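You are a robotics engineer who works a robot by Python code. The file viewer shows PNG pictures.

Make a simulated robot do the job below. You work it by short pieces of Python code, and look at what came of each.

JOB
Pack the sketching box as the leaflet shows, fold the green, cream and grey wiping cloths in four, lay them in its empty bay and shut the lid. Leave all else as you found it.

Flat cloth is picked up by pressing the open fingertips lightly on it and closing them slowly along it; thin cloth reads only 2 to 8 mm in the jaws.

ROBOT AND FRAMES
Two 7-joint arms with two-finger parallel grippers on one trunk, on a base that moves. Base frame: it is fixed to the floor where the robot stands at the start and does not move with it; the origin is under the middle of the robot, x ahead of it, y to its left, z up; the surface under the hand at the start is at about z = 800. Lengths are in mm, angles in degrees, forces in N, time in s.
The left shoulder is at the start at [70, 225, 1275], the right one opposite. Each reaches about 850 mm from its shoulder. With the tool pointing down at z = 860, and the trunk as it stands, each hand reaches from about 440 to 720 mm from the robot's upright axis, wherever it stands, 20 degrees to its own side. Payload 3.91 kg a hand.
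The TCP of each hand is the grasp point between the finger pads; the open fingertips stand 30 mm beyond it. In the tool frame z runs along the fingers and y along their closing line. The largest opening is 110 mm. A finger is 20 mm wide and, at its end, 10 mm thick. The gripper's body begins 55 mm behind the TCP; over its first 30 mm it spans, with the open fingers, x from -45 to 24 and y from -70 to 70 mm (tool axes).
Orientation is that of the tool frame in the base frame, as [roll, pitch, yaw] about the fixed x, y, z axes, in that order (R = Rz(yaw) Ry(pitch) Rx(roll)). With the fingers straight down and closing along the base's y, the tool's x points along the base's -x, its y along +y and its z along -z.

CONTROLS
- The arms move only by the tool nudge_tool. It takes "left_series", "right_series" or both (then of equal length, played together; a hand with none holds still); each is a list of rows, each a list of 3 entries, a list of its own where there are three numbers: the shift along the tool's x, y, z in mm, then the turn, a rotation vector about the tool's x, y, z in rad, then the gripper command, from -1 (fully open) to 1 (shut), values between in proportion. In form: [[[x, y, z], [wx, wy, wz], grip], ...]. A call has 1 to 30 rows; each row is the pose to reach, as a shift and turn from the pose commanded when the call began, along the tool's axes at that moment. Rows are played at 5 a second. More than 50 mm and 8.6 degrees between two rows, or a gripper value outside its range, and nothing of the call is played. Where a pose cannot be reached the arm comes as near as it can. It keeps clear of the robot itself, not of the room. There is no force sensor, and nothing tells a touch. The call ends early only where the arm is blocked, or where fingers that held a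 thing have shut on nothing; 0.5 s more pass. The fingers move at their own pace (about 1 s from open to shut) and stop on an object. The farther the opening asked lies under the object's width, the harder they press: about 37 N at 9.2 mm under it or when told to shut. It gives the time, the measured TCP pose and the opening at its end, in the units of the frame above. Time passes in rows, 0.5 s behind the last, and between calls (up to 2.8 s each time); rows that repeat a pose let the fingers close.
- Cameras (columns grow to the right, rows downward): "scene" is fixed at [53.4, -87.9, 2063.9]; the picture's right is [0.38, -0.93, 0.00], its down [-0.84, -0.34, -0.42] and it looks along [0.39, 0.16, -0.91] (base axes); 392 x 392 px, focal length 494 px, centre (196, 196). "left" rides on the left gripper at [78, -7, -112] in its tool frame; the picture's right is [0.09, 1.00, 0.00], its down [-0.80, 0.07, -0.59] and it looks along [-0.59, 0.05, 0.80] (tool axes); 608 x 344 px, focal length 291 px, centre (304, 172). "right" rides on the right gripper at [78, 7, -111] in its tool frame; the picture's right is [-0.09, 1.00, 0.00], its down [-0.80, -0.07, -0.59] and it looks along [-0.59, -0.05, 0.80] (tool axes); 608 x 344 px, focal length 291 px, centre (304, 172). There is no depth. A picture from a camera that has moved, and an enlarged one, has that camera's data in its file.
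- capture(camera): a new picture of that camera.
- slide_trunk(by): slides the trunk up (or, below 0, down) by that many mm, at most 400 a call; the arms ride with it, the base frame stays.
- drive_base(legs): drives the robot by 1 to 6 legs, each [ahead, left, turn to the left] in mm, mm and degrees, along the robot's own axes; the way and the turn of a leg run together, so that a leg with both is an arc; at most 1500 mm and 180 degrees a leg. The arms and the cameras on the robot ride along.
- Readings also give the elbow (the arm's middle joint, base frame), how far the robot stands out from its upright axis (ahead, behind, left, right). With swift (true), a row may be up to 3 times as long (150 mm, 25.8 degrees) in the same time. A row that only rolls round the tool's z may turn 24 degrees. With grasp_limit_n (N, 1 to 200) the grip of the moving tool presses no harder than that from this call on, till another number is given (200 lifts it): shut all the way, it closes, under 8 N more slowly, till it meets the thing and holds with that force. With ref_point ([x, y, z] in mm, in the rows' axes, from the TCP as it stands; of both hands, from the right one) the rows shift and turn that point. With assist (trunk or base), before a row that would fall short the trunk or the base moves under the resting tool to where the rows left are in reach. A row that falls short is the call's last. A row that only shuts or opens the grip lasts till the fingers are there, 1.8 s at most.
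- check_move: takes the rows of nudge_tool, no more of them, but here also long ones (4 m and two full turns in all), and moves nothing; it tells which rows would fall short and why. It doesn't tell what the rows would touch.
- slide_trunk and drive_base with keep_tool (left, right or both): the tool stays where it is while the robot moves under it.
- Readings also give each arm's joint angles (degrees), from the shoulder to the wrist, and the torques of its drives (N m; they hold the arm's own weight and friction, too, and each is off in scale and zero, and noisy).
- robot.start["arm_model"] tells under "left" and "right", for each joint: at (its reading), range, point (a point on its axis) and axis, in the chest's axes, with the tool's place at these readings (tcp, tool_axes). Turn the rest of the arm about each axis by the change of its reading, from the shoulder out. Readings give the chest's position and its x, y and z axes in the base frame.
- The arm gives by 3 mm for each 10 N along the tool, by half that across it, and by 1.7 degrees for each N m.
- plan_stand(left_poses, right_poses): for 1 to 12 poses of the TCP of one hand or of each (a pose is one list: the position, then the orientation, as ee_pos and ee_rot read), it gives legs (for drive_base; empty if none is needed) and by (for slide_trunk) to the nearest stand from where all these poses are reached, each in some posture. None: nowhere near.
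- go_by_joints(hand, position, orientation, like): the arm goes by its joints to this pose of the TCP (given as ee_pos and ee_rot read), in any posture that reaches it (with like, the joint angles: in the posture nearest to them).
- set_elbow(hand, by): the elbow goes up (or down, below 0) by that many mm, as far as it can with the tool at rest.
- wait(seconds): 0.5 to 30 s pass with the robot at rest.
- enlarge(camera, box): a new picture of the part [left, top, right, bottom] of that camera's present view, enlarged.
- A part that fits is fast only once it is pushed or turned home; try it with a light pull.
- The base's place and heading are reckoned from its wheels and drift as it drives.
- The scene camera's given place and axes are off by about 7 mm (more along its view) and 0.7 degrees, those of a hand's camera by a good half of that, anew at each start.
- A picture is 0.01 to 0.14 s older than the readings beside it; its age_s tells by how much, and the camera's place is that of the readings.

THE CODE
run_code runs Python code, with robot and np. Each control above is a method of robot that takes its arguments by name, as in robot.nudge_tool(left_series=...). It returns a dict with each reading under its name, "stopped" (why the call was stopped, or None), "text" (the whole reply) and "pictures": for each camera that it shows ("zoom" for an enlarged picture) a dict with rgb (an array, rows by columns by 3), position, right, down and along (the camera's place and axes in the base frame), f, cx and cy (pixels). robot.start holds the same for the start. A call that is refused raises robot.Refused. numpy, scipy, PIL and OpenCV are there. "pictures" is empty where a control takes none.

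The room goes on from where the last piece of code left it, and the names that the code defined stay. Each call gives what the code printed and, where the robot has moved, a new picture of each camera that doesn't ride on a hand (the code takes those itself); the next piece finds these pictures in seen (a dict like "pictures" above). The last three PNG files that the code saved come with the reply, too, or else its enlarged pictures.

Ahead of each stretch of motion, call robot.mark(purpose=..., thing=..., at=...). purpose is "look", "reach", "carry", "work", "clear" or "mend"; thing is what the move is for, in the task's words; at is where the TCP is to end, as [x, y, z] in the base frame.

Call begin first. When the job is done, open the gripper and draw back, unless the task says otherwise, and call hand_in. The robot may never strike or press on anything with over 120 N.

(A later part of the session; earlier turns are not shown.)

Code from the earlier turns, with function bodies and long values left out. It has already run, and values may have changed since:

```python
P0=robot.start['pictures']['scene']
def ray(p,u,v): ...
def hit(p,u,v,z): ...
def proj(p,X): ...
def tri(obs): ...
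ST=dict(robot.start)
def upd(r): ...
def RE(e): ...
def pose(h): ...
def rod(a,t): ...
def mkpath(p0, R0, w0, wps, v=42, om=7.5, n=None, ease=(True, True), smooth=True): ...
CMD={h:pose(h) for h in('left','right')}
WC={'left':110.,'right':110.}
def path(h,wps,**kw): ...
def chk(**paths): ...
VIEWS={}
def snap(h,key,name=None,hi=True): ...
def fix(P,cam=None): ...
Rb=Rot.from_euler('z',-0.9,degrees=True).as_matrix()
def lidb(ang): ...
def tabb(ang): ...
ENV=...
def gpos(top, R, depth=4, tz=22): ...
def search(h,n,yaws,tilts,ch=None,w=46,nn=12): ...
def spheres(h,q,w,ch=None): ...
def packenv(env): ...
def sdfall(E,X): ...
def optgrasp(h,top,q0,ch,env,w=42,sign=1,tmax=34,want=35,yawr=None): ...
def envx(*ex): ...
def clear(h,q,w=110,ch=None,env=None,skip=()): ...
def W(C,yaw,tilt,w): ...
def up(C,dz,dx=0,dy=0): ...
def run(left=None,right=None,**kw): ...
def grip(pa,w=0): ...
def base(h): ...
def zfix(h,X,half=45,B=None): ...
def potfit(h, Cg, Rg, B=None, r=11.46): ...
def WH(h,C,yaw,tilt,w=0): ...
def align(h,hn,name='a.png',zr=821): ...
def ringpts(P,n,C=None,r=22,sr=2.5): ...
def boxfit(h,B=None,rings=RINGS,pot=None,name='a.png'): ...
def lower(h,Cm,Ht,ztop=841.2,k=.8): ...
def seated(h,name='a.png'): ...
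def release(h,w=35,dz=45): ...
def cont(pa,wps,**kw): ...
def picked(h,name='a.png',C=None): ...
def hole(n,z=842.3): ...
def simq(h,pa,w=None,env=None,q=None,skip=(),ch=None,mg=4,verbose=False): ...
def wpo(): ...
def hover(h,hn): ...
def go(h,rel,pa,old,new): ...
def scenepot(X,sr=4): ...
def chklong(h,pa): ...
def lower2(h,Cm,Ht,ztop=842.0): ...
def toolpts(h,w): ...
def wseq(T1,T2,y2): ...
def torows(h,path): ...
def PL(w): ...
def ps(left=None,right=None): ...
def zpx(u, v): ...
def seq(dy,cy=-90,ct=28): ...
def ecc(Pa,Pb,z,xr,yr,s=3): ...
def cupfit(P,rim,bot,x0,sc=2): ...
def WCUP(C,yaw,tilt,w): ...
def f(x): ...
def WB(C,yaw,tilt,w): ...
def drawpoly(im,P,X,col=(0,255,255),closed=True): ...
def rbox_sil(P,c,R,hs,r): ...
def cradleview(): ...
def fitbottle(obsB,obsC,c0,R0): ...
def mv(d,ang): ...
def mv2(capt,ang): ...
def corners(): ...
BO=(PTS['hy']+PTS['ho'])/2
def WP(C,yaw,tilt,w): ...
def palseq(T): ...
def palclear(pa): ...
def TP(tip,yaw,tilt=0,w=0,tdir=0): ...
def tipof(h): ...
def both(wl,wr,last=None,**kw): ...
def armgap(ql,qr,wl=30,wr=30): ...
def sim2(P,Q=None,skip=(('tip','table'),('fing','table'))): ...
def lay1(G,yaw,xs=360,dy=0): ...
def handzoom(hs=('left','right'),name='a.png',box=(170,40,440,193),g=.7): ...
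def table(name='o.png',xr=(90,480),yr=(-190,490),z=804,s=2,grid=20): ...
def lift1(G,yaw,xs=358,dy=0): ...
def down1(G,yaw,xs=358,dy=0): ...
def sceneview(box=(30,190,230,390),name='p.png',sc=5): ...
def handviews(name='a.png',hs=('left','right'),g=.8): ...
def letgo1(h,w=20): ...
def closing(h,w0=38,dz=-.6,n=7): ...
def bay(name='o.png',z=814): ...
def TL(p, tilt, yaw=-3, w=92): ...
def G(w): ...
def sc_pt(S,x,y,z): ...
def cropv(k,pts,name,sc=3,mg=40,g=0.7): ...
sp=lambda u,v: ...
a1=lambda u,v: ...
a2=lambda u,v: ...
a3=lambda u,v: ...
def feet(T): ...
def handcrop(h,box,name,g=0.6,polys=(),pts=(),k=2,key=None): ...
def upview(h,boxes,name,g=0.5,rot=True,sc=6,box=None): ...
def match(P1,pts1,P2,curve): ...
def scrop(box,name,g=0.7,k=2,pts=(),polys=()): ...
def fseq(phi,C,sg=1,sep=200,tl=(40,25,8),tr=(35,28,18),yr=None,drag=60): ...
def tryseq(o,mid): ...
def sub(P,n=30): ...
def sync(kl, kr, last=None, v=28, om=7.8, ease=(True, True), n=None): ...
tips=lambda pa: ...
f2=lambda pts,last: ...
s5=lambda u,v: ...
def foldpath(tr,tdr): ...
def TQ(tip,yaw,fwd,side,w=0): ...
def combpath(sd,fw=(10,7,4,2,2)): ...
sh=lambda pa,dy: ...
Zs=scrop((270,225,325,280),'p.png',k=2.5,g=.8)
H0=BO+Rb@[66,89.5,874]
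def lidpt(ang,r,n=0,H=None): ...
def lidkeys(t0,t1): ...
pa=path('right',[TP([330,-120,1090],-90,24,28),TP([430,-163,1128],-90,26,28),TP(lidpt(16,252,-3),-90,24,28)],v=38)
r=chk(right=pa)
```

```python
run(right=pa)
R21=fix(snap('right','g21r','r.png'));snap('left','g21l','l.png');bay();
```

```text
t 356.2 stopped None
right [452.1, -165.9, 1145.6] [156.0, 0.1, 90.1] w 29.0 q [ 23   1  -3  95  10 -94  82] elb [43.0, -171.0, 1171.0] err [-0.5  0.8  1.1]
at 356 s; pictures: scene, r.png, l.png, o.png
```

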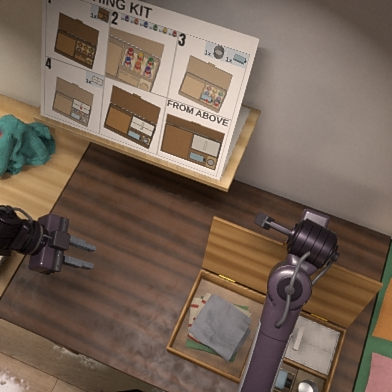

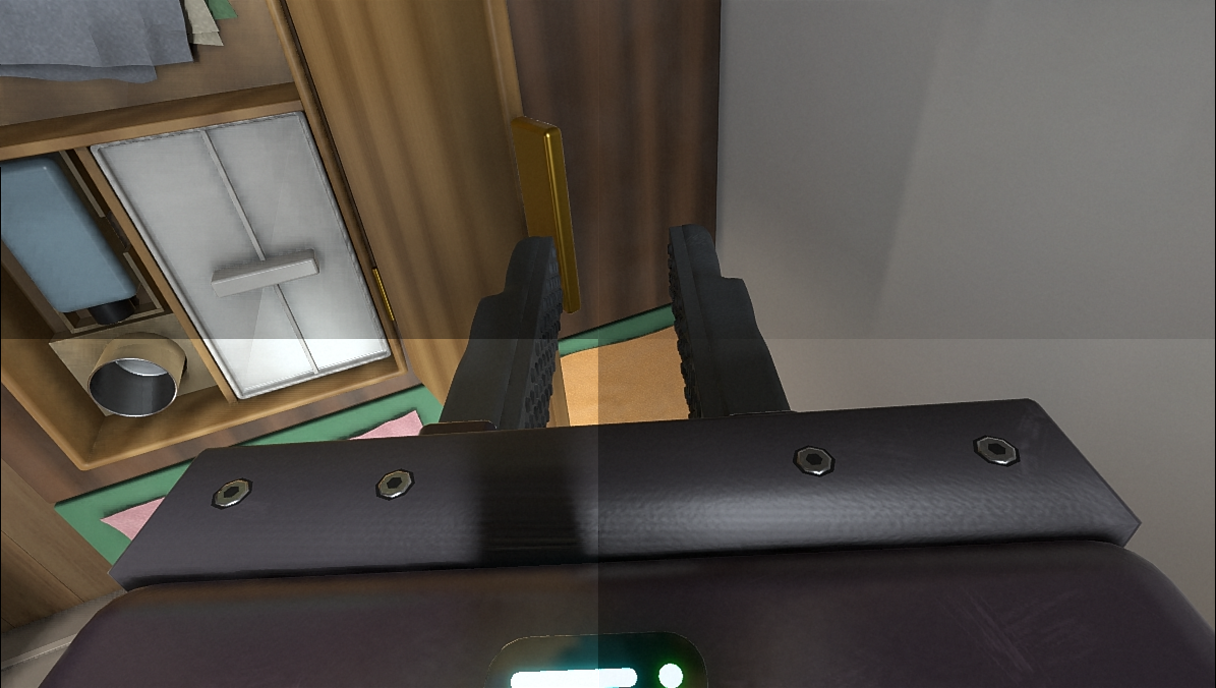

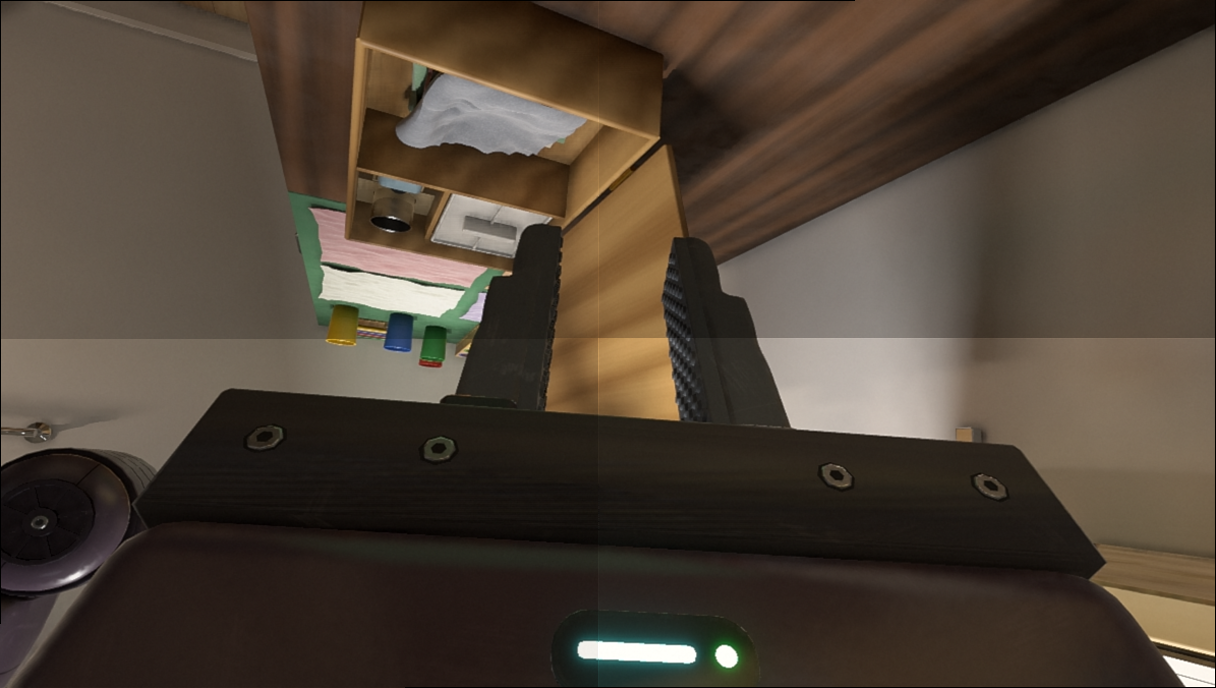

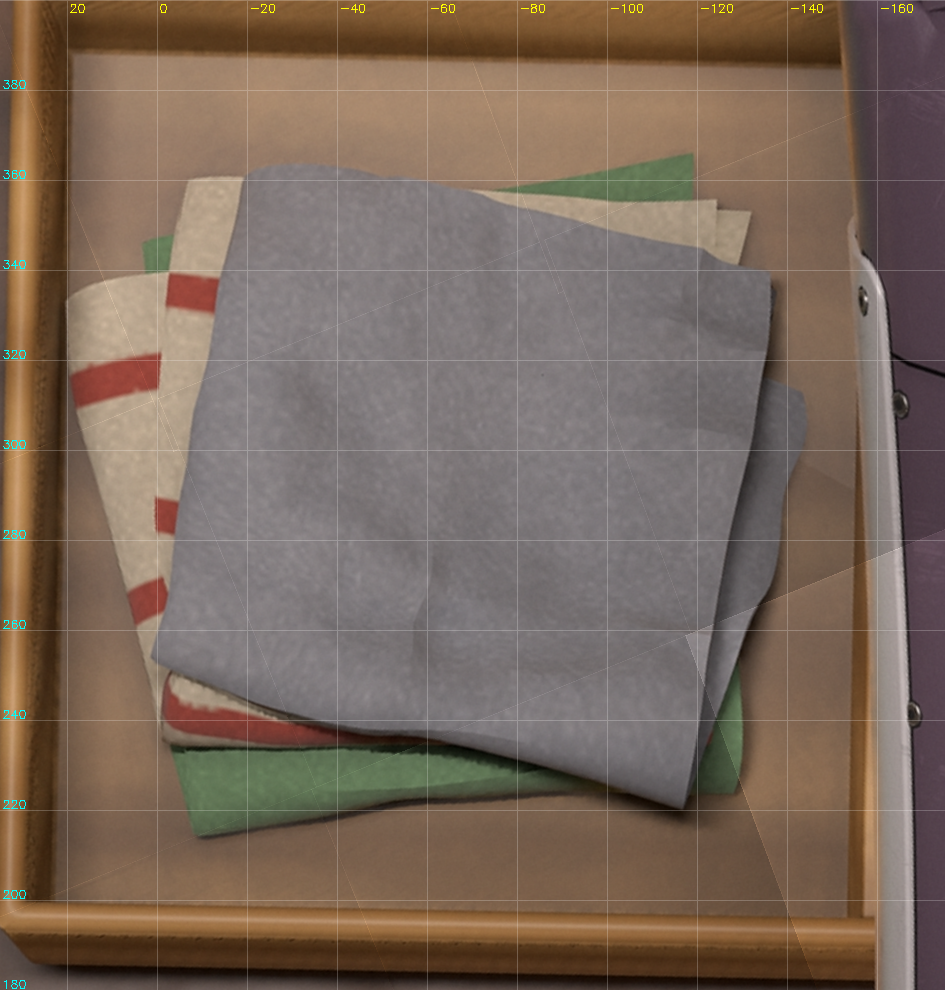

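```python
L21=fix(VIEWS['g21l']);Sf=fix(P0,'scene')
for n,(x,y),uv in (('front right fold',(221,-117),(398,132)),('far right',(340,-136),(545,150)),):
    X,e=tri([(Sf,*proj(Sf,np.array([x,y,814.]))),(L21,*uv)]);print(n,X.round(1),np.round(e,1))
Zl=handcrop('left',(170,10,330,100),'a.png',g=0.7)
Zr=handcrop('right',(215,45,425,164),'b.png',g=0.7,pts=[lidpt(16,r,n)+Rb@[0,y,0] for r in (212,230) for n in (-3,3) for y in (30,)])
print([ (r,proj(Zs,lidpt(16,r,-3)+Rb@[0,30,0]).round()) for r in (212,230)])
```

```text
front right fold [ 218.2 -116.3  845.7] [1.2 1.2]
far right [ 346.9 -135.1  813.1] [6.6 6.6]
[(212, array([244., 353.])), (230, array([283., 268.]))]
at 356 s; pictures: a.png, b.png
```

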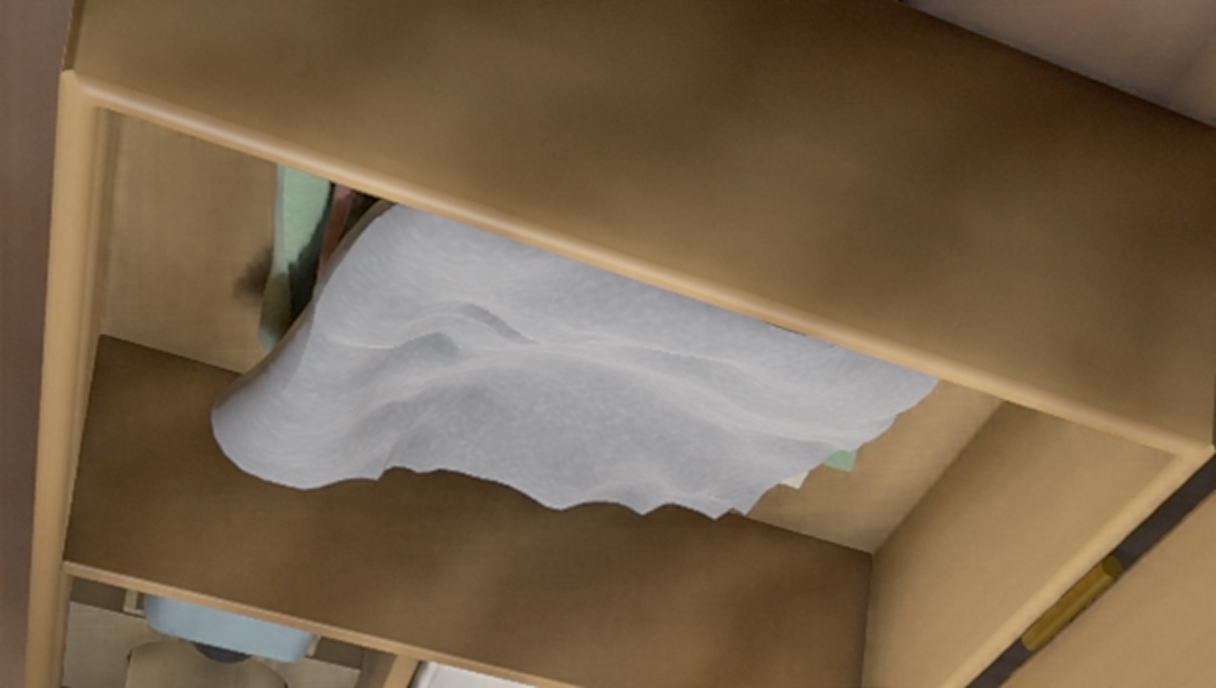

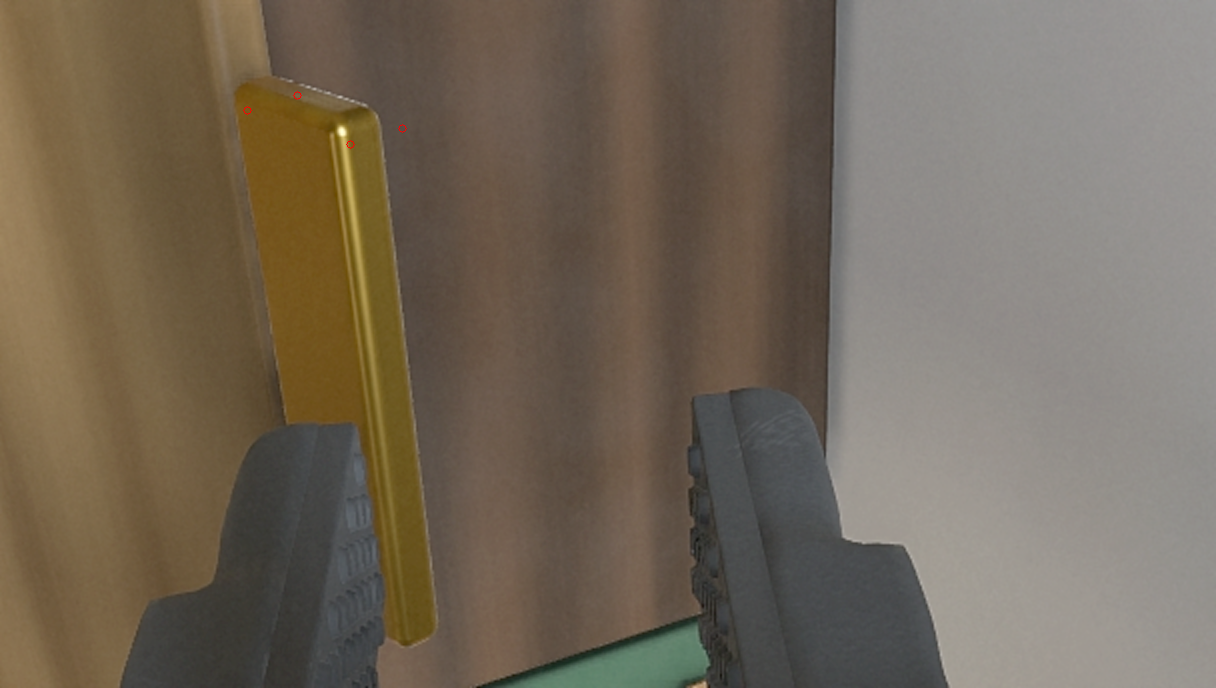

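```python
def hity(P,u,v,y):
    o,d=ray(P,u,v);return o+d*(y-o[1])/d[1]
print('loop top',hity(Zl,305,488,-119).round(1),'mid',hity(Zl,560,510,-130).round(1),hity(Zl,440,470,-124).round(1))
for n,a,b in (('top front left',(278,272),(342,131)),('top front right',(737,456),(405,640)),('base front left',(236,355),(238,95))):
    X,e=tri([(Zs,*a),(Zr,*b)]);d=Rb.T@(X-H0);print(n,X.round(1),np.round(e,1),'r %.1f ang %.1f'%(np.hypot(d[0],d[2]),np.degrees(np.arctan2(d[0],d[2]))))
R17=fix(VIEWS['g17r']);R18=fix(VIEWS['g18r']);R19=fix(VIEWS['g19r']);R20=fix(VIEWS['g20r'])
X,e=tri([(R17,685,114),(R18,1084,182),(R19,1031,130),(R20,835,70)]);print('hinge end',X.round(1),np.round(e,1),(Rb.T@(X-H0)).round(1))
X,e=tri([(R17,1181,512),(Zr,342,131)]);print('tab corner by hand views',X.round(1),np.round(e,1))
print('front wall outer',hit(L21,357,37,869).round(1),hit(R21,80,470,869).round(1))
```

```text
loop top [ 238.8 -119.   853.6] mid [ 297.9 -130.   836.5] [ 268.2 -124.   837.8]
top front left [ 459.7 -136.3 1092.8] [0.2 0.2] r 227.2 ang 15.6
top front right [ 458.3 -193.1 1093.1] [0.1 0.1] r 227.3 ang 15.4
base front left [ 454.3 -135.7 1076.7] [0.2 0.2] r 210.2 ang 15.3
hinge end [397.3 -63.2 872.1] [0.4 0.3 0.6 0.2] [ -2.6 102.4  -1.9]
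tab corner by hand views [ 465.7 -142.  1072.7] [0.4 0.4]
front wall outer [187.7  26.3 869. ] [ 181.6 -348.4  869. ]
at 356 s; pictures: none, as the robot has not moved
```

```python
H1=H0+Rb@[-2.6,0,-1.9]
def L2(a,r,n): s,c=np.sin(np.radians(a)),np.cos(np.radians(a));return np.array([H1[0]+r*s+n*c,H1[2]+r*c-n*s])
def rect(f,xs,ys,k=25):
    t=np.linspace(0,1,k);cs=[(xs[0],ys[0]),(xs[1],ys[0]),(xs[1],ys[1]),(xs[0],ys[1])];return np.array([f(cs[i][0]+(cs[(i+1)%4][0]-cs[i][0])*u,cs[i][1]+(cs[(i+1)%4][1]-cs[i][1])*u) for i in range(4) for u in t])
def lid2(a): return np.vstack([rect(lambda r,n:L2(a,r,n),(150,213),(-1.5,7.5),60),rect(lambda r,n:L2(a,r,n),(213,231.5),(0,6))])
def fdist(P,tip,t,w):
    z=np.array([np.sin(np.radians(t)),-np.cos(np.radians(t))]);y=np.array([np.cos(np.radians(t)),np.sin(np.radians(t))]);a=(P-tip)@z;b=(P-tip)@y;out=[]
    for sg in(-1,1):
        da=np.maximum(a,-60-a);db=np.maximum(w/2-sg*b,sg*b-w/2-10);out.append((np.hypot(np.maximum(da,0),np.maximum(db,0))+np.minimum(np.maximum(da,db),0)).min())
    return out
wall=rect(lambda x,z:np.array([x,z]),(184,192),(800,869.5),60)
def fork(a,t,w,d):
    z=np.array([np.sin(np.radians(t)),-np.cos(np.radians(t))]);y=np.array([np.cos(np.radians(t)),np.sin(np.radians(t))]);P=lid2(a)
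    b=max(np.arange(-12,12,.25),key=lambda b:min(fdist(P,L2(a,229.5,3)+d*z+b*y,t,w)));return L2(a,229.5,3)+d*z+b*y
WL=26;FK=[]
for a,t,d in ((16,22,14),(8,22,14),(0,22,14),(-12,23,14),(-25,26,14),(-40,32,14),(-55,39,14),(-68,45,13),(-80,50,12),(-90,53,11)):
    tip=fork(a,t,WL,d);free=[b for b in np.arange(a-6,a+6,.2) if min(fdist(lid2(b),tip,t,WL))>0 and abs(b-a)<5]
    FK.append((a,t,tip));print(a,t,tip.round(1),'gaps',np.round(fdist(lid2(a),tip,t,WL),1),'free',round(min(free),1),round(max(free),1),'wall',round(min(fdist(wall,tip,t,WL)),1))
```

```text
16 22 [ 460.8 1076.4] gaps [2.5 2.7] free 15.4 16.8 wall 317.1
8 22 [ 431. 1084.] gaps [4.3 4.2] free 6.8 9.2 wall 299.6
0 22 [ 400.4 1087.2] gaps [5.8 5.7] free -1.6 1.4 wall 280.6
-12 23 [ 354.5 1083.5] gaps [7.6 7.7] free -14.0 -10.2 wall 249.0
-25 26 [ 307.3 1068.7] gaps [8.8 8.9] free -27.4 -22.6 wall 211.4
-40 32 [ 259.3 1038.9] gaps [8.  8.2] free -42.0 -37.6 wall 164.3
-55 39 [220.3 997. ] gaps [6.8 6.8] free -56.6 -53.2 wall 113.6
-68 45 [195.8 954.3] gaps [5.7 5.8] free -69.4 -66.4 wall 68.7
-80 50 [182.3 910.6] gaps [4.9 4.7] free -81.4 -78.8 wall 28.7
-90 53 [178.3 872.9] gaps [3.9 3.7] free -91.2 -89.0 wall 13.6
at 356 s; pictures: none, as the robot has not moved
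```

```python
YT=-165
FP=lambda a,t,tip,w=28:TP([tip[0],YT,tip[1]],-90.9,t,w,-0.9)
K=[FP(*k) for k in FK]
p_in=path('right',[K[0]],v=16)
arc=mkpath(*K[0],K[1:],v=20);print(len(p_in),len(arc))
simq('right',p_in+arc,env=envx('lid','tab'));r=chk(right=(p_in+arc)[-30:]);assert 'every row' in r['text']
run(right=p_in)
Zr=handcrop('right',(200,45,410,164),'a.png',g=0.7)
```

```text
4 23
right 27 rows q [-45 -10   8 103  -9  -5  82] elb [-284. -113. 1217.] err0.0 lim10@19 j2 | tip-fw:11@25 tip-dv:17@26 fing-fw:34@26 fing-dv:41@26 tip-table:54@26 fing-table:66@26 body-table:75@26
['every row is in reach']
t 357.3 stopped None
right [449.0, -164.8, 1105.2] [158.0, 0.3, 89.2] w 29.0 q [ 21   1  -3  92  11 -90  82] elb [33.0, -170.0, 1166.0] err [-0.6  0.   1. ]
at 357 s; pictures: scene, a.png
```

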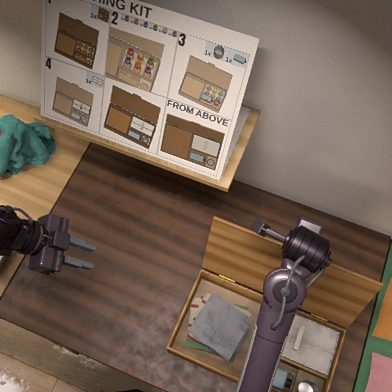

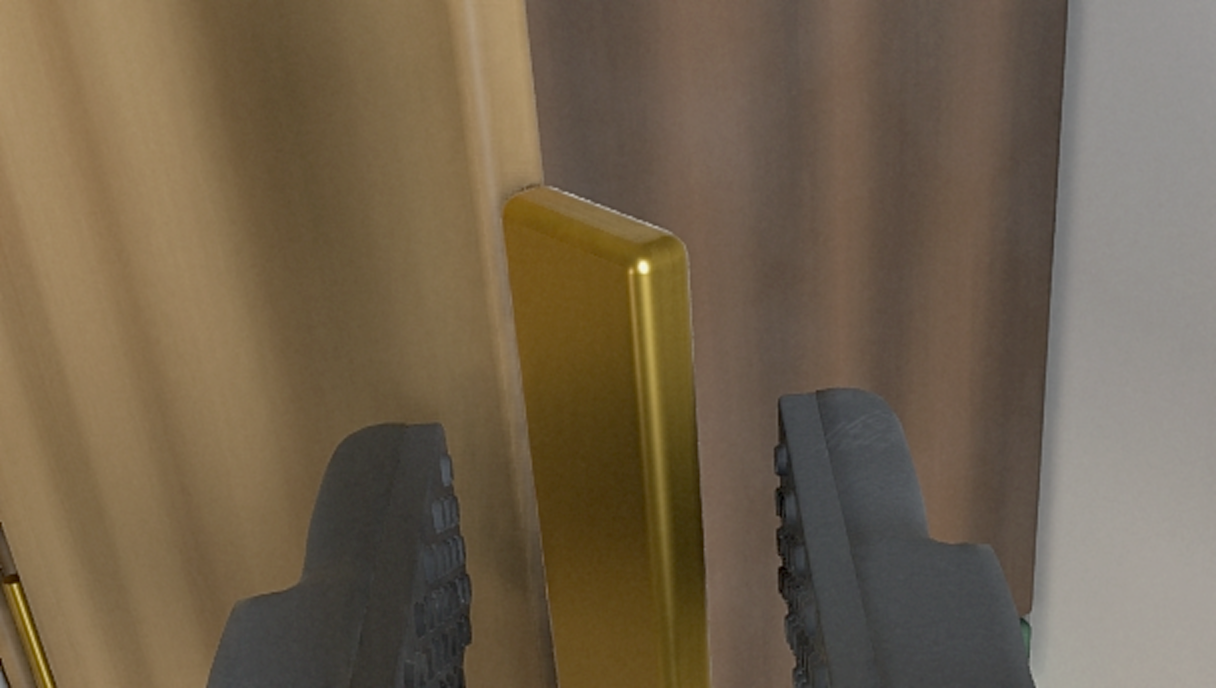

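```python
robot.mark(purpose='work',thing='lid of the sketching box',at=K[-1][0].round().tolist())
a1=mkpath(*K[0],K[1:5],v=20)
run(right=a1)
Zr=handcrop('right',(200,45,410,164),'a.png',g=0.7);snap('left','lid1','l.png');print(ST['right_joint torques'])
```

```text
t 359.7 stopped None
right [293.3, -164.8, 1096.8] [154.1, 0.0, 89.2] w 29.0 q [-11   3  -4 125  11 -88  84] elb [-129.0, -182.0, 1142.0] err [-0.9 -0.   1.2]
[6.58, 0.86, 1.47, 8.46, -0.04, 0.53, 0.04]
at 360 s; pictures: scene, a.png, l.png
```

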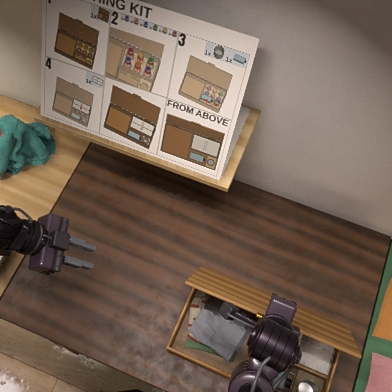

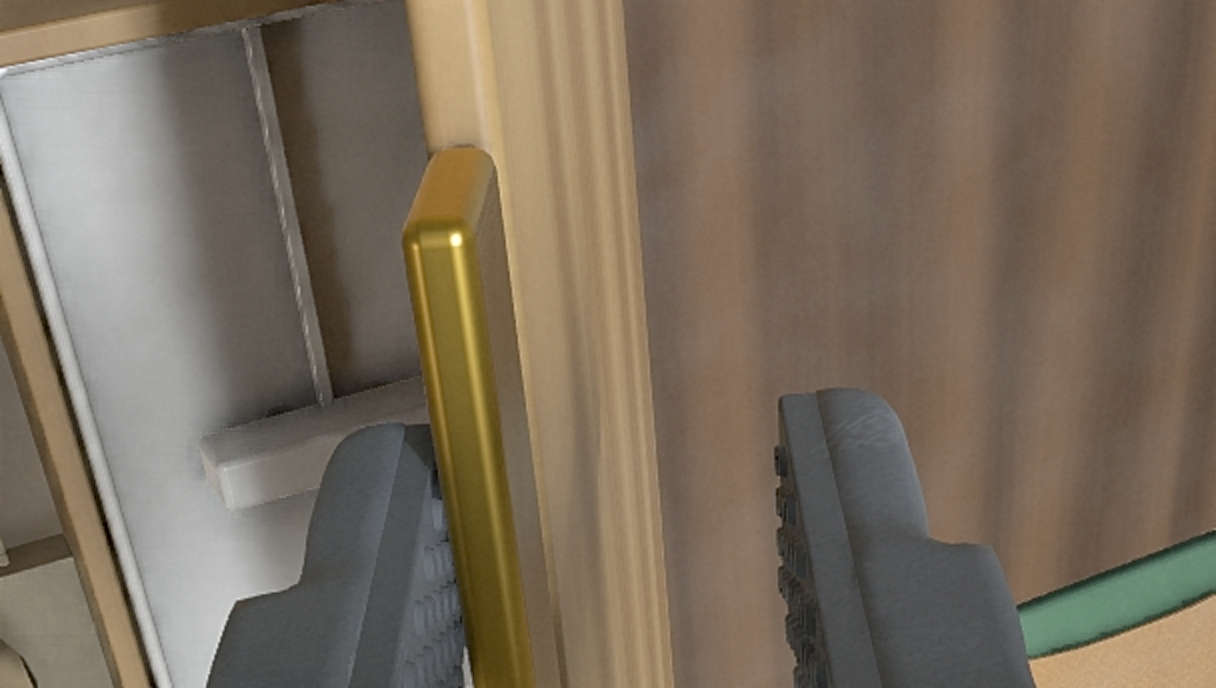

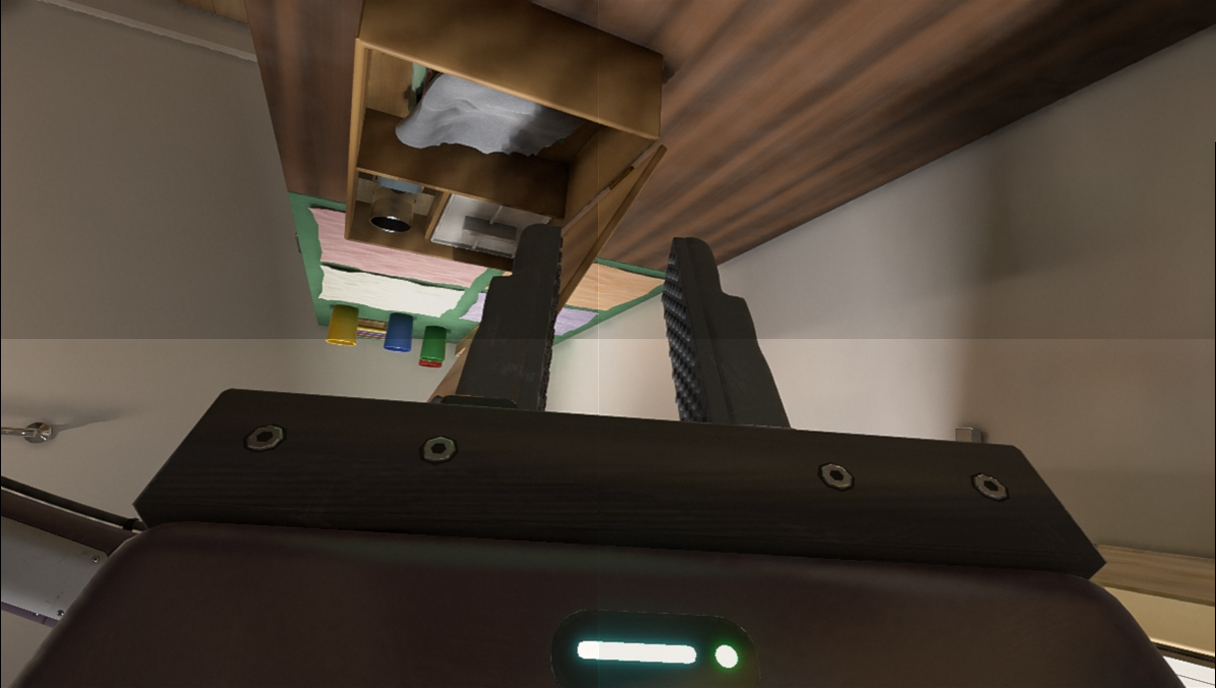

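```python
K2=[]
for a,t,d in ((-40,32,15),(-55,39,16),(-68,45,17),(-80,50,17),(-86,52,17),(-90,53,17)):
    tip=fork(a,t,29,d);print(a,tip.round(1),np.round(fdist(lid2(a),tip,t,29),1),'wall',round(min(fdist(wall,tip,t,29)),1));K2.append(FP(a,t,tip))
a2=path('right',K2[:5],v=20)+mkpath(*K2[4],[K2[5]],v=6,ease=(False,False))
simq('right',a2,env=envx('lid','tab'));r=chk(right=a2);assert 'every row' in r['text']
run(right=a2)
Zr=handcrop('right',(200,45,410,164),'a.png',g=0.7);Zl=handcrop('left',(150,0,360,119),'b.png',g=0.7)
```

```text
-40 [ 259.9 1038. ] [9.5 9.5] wall 162.5
-55 [221.8 995.6] [8.1 7.9] wall 111.2
-68 [199.2 952. ] [6.5 6.3] wall 65.2
-80 [187.  908.6] [4.9 4.8] wall 24.0
-86 [184.6 886.2] [3.9 3.8] wall 9.8
-90 [184.4 871.1] [3.2 3. ] wall 8.3
right 17 rows q [-44  -9   7 102  -7  -5  84] elb [-282. -121. 1212.] err0.1 lim12@7 j2 | tip-fw:5@15 tip-dv:13@15 fing-fw:28@16 fing-dv:36@16 tip-table:52@16 fing-table:64@16 body-table:71@16
['every row is in reach']
t 364.2 stopped None
right [160.1, -164.0, 889.7] [127.2, -0.1, 89.1] w 29.0 q [-44  -5   3 103  -3  -5  86] elb [-287.0, -142.0, 1213.0] err [-0.3  0.6  0.6]
at 364 s; pictures: scene, a.png, b.png
```

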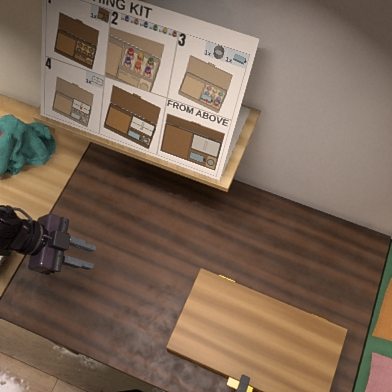

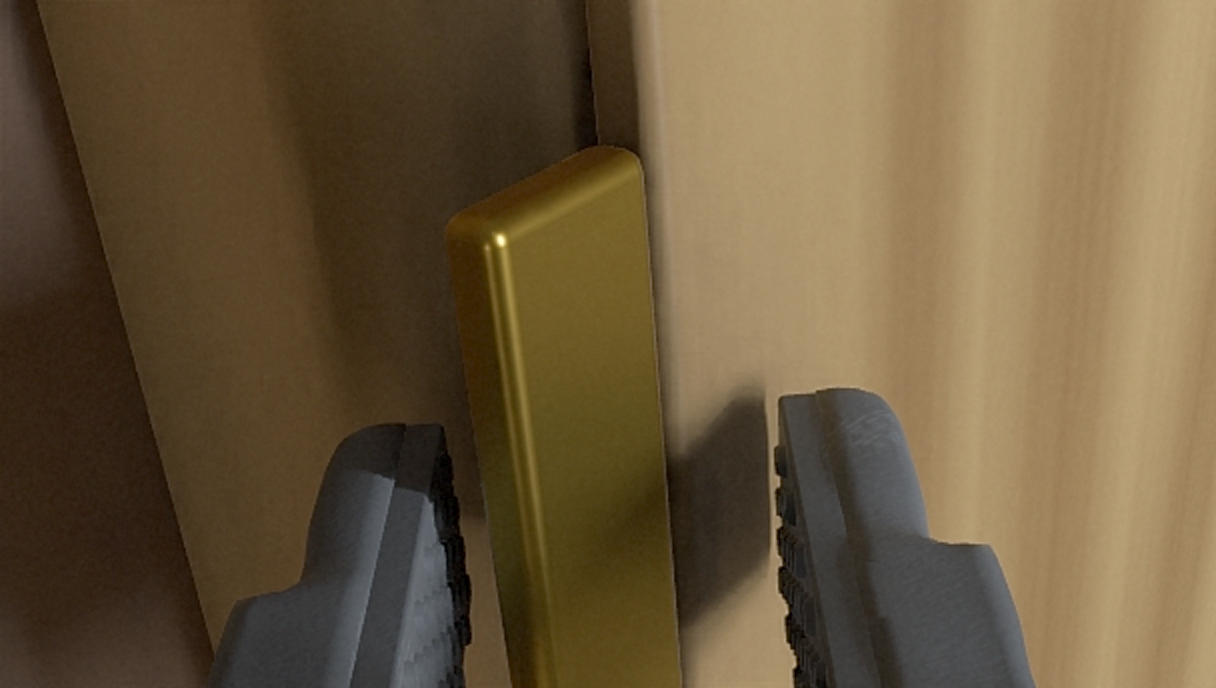

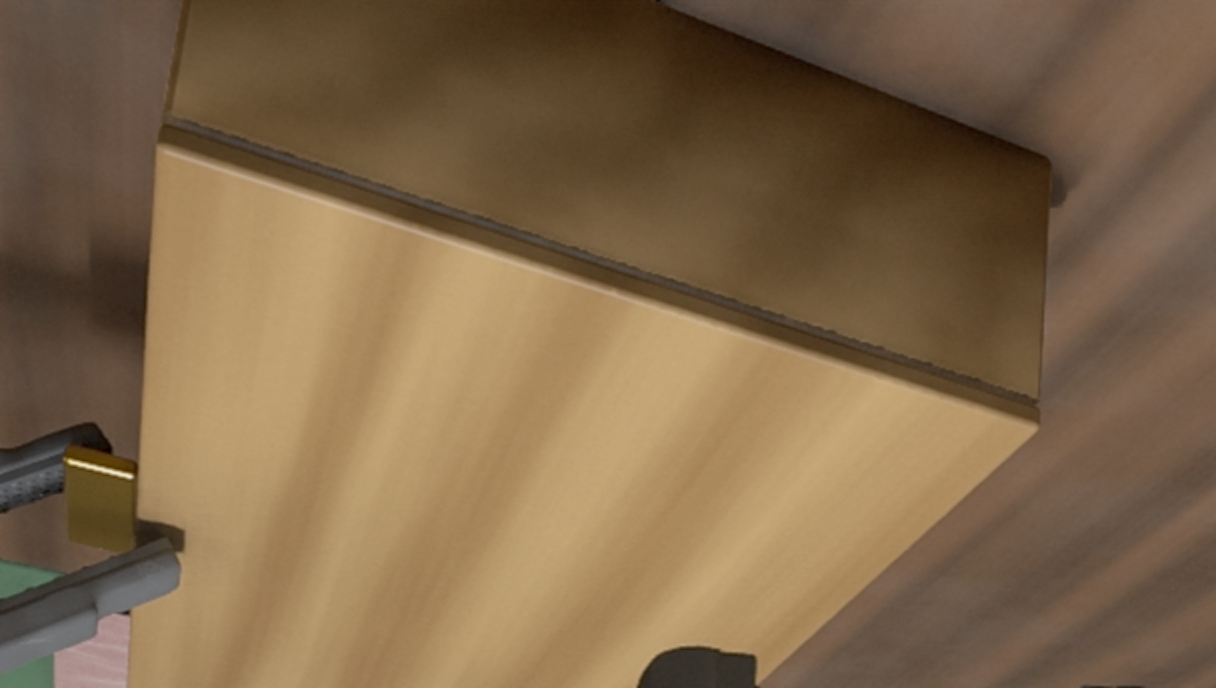

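```python
print(CMD['right'], tipof('right'))
print(CMD['left'], tipof('left'))
```

```text
(array([ 160.44738214, -164.62366736,  889.1130205 ]), array([[ 0.01570732,  0.60174078,  0.79853698],
       [ 0.99987663, -0.0094529 , -0.01254442],
       [-0.        ,  0.79863551, -0.60181502]])) [ 183.99344681 -164.34368763  871.56205418]
(array([ 269.2,  251.1, 1075.9]), array([[-0.25090389,  0.9410762 ,  0.22676602],
       [ 0.7007474 ,  0.33819211, -0.62815538],
       [-0.66783256,  0.00129907, -0.74431041]])) [ 275.91610759  232.31867635 1054.40568919]
at 364 s; pictures: none, as the robot has not moved
```

```python
p0,R0=CMD['right']; tip0=p0+30*R0[:,2]
a=(p0-18*R0[:,2],R0,29)
b=(p0-36*R0[:,2],R0,31)
for end,tilt in (((165,-175,990),45),((180,-185,1000),45),((200,-190,1010),42)):
    c=TP((150,-166,925),-90.9,50,55,-0.9)
    d=TP(end,-90.9,tilt,100,-0.9)
    pr=path('right',[a,b,c,d],v=26)
    print(end,len(pr)); r=chk(right=pr)
print(np.round(TP(tip0,-90.9,53,29,-0.9)[1],3))
print(WC, ST['right_joint_angles'] if 'right_joint_angles' in ST else [k for k in ST])
```

```text
(165, -175, 990) 7
['every row is in reach']
(180, -185, 1000) 8
['every row is in reach']
(200, -190, 1010) 9
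['every row is in reach']
[[ 0.016  0.602  0.799]
 [ 1.    -0.009 -0.013]
 [ 0.     0.799 -0.602]]
{'left': 30.0, 'right': 28.0} ['stopped', 'text', 't', 'left_ee_pos', 'left_ee_rot', 'left_width', 'left_joint angles', 'left_joint torques', 'left_elbow', 'right_ee_pos', 'right_ee_rot', 'right_width', 'right_joint angles', 'right_joint torques', 'right_elbow', 'trunk travel left (down, up)', 'robot x, y, heading', 'stands out', 'chest position', 'chest axes', 'pictures', 'arm_model', "left joints allow a turn about the tool's z of", "right joints allow a turn about the tool's z of"]
at 364 s; pictures: scene
```

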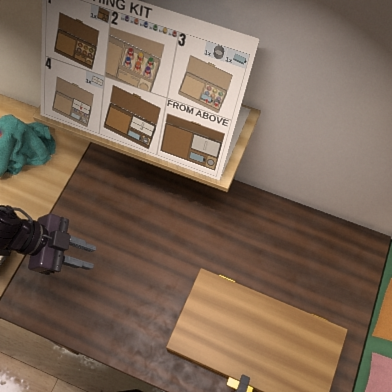

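```python
p0,R0=CMD['right']
a=(p0-18*R0[:,2],R0,28)
b=(p0-36*R0[:,2],R0,28)
c=TP((150,-166,925),-90.9,50,50,-0.9)
d=TP((180,-185,1000),-90.9,45,105,-0.9)
pr=path('right',[a,b,c,d],v=22)
for p,R,w in pr: print((p+30*R[:,2]).round(1),round(w))
try: simq('right',pr)
except Exception as e: print('simq',e)
pL,RL=CMD['left']
pl=[(pL,RL,w) for w in np.linspace(40,105,len(pr))]
r=chk(left=pl,right=pr)
if 'every row' in r['text']:
    robot.mark(purpose='clear',thing='lid of the sketching box',at=[float(x) for x in d[0]])
    r=run(left=pl,right=pr)
```

```text
[ 175.4 -164.9  877.8] 28
[ 158.4 -164.6  889.2] 28
[ 151.8 -165.   907.7] 39
[ 150.  -166.2  927.4] 52
[ 152.1 -168.8  947. ] 65
[ 157.9 -172.9  965.5] 79
[ 166.8 -178.2  982.5] 91
[ 175.1 -182.6  994.2] 100
[ 180. -185. 1000.] 105
right 9 rows q [-54  -4   6 132  -7 -33  92] elb [-322. -147. 1247.] err0.0 lim9@5 j1 | tip-fw:14@0 tip-dv:22@0 fing-fw:39@0 fing-dv:47@0 tip-table:59@0 fing-table:71@0 body-table:80@0
['every row is in reach']
t 366.3 stopped None
left [269.2, 250.8, 1076.2] [180.0, 42.2, 109.7] w 104.9 q [ 42  74 -67 112 -39   7  48] elb [-20.0, 565.0, 1368.0] err [ 0.  -0.3  0.3]
right [157.7, -184.1, 1021.6] [134.9, 0.1, 89.1] w 104.6 q [-55  -4   5 133  -6 -32  91] elb [-325.0, -151.0, 1251.0] err [-1.1  0.6  0.4]
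at 366 s; pictures: scene
```

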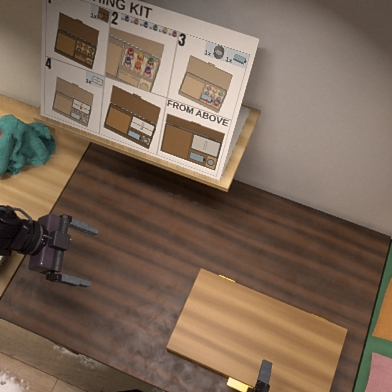

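```python
from PIL import Image
rr=robot.capture(camera='right'); im=rr['pictures']['right']['rgb']
Image.fromarray(np.asarray(im,np.uint8)).resize((1216,688),Image.LANCZOS).save('fin_right.png')
rl=robot.capture(camera='left'); im=rl['pictures']['left']['rgb']
Image.fromarray(np.asarray(im,np.uint8)).resize((1216,688),Image.LANCZOS).save('fin_left.png')
s0=np.asarray(robot.start['pictures']['scene']['rgb'],np.uint8)
s1=np.asarray(robot.capture(camera='scene')['pictures']['scene']['rgb'],np.uint8)
Image.fromarray(np.hstack([s0,s1])).resize((1568,784),Image.LANCZOS).save('fin_scene.png')
```

```text
at 366 s; pictures: fin_right.png, fin_left.png, fin_scene.png
```

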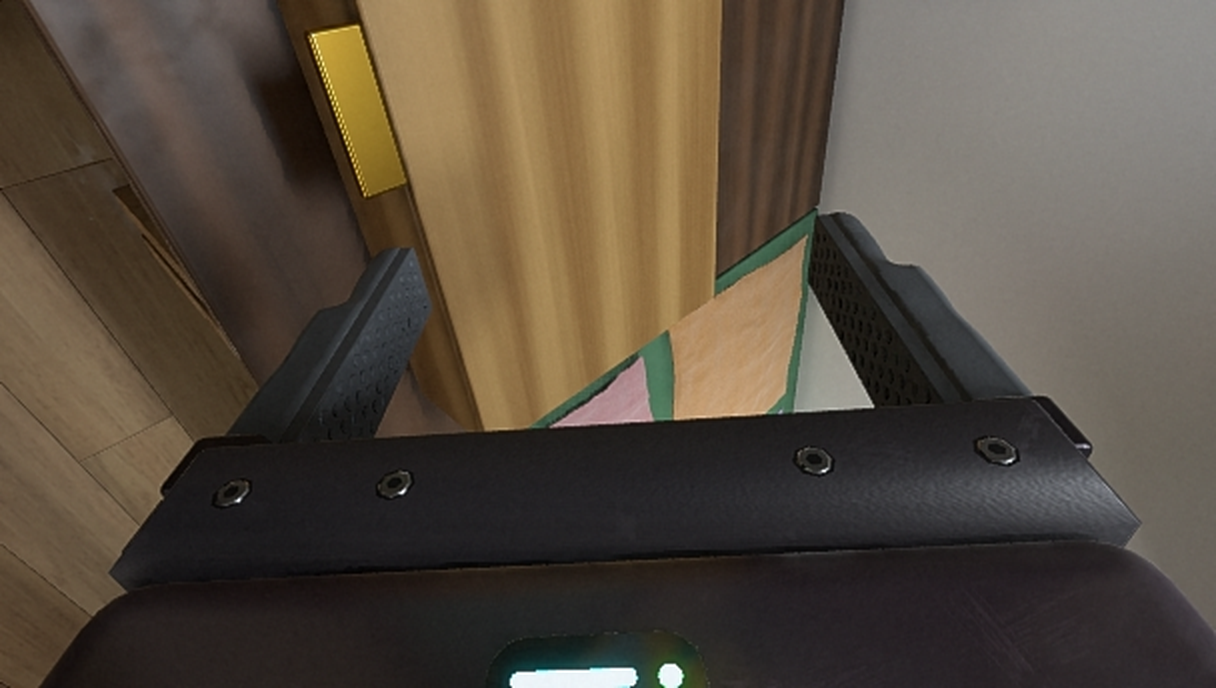

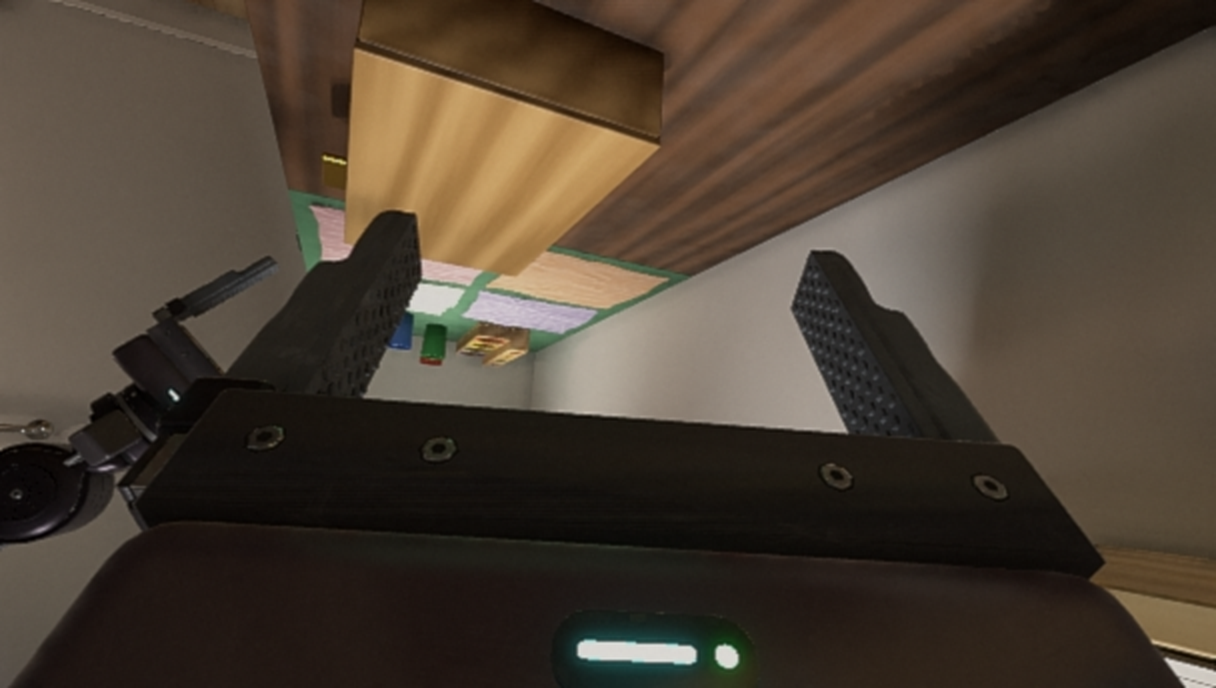

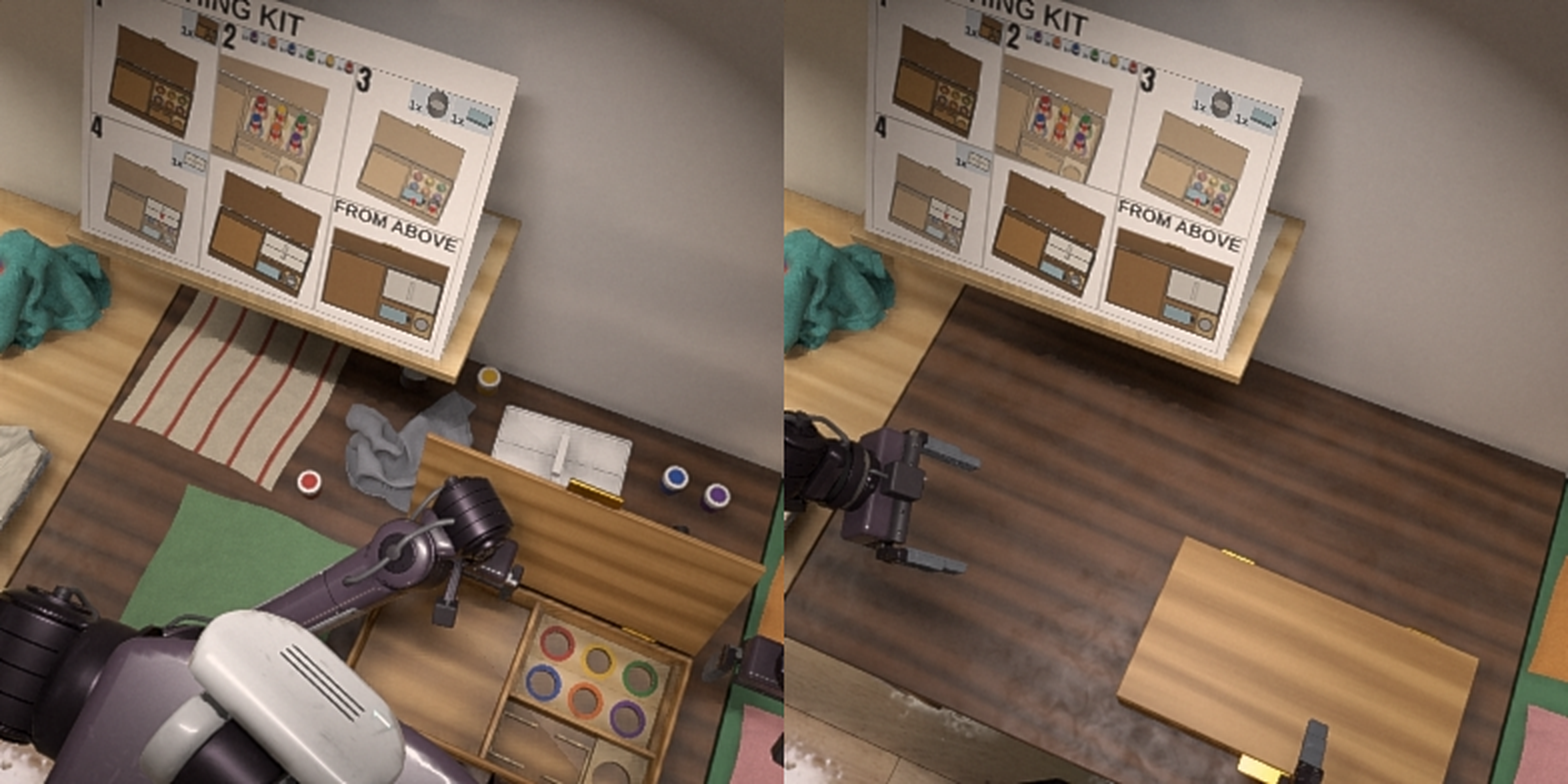

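Request:
hand_in()

```text
Handed in.
```

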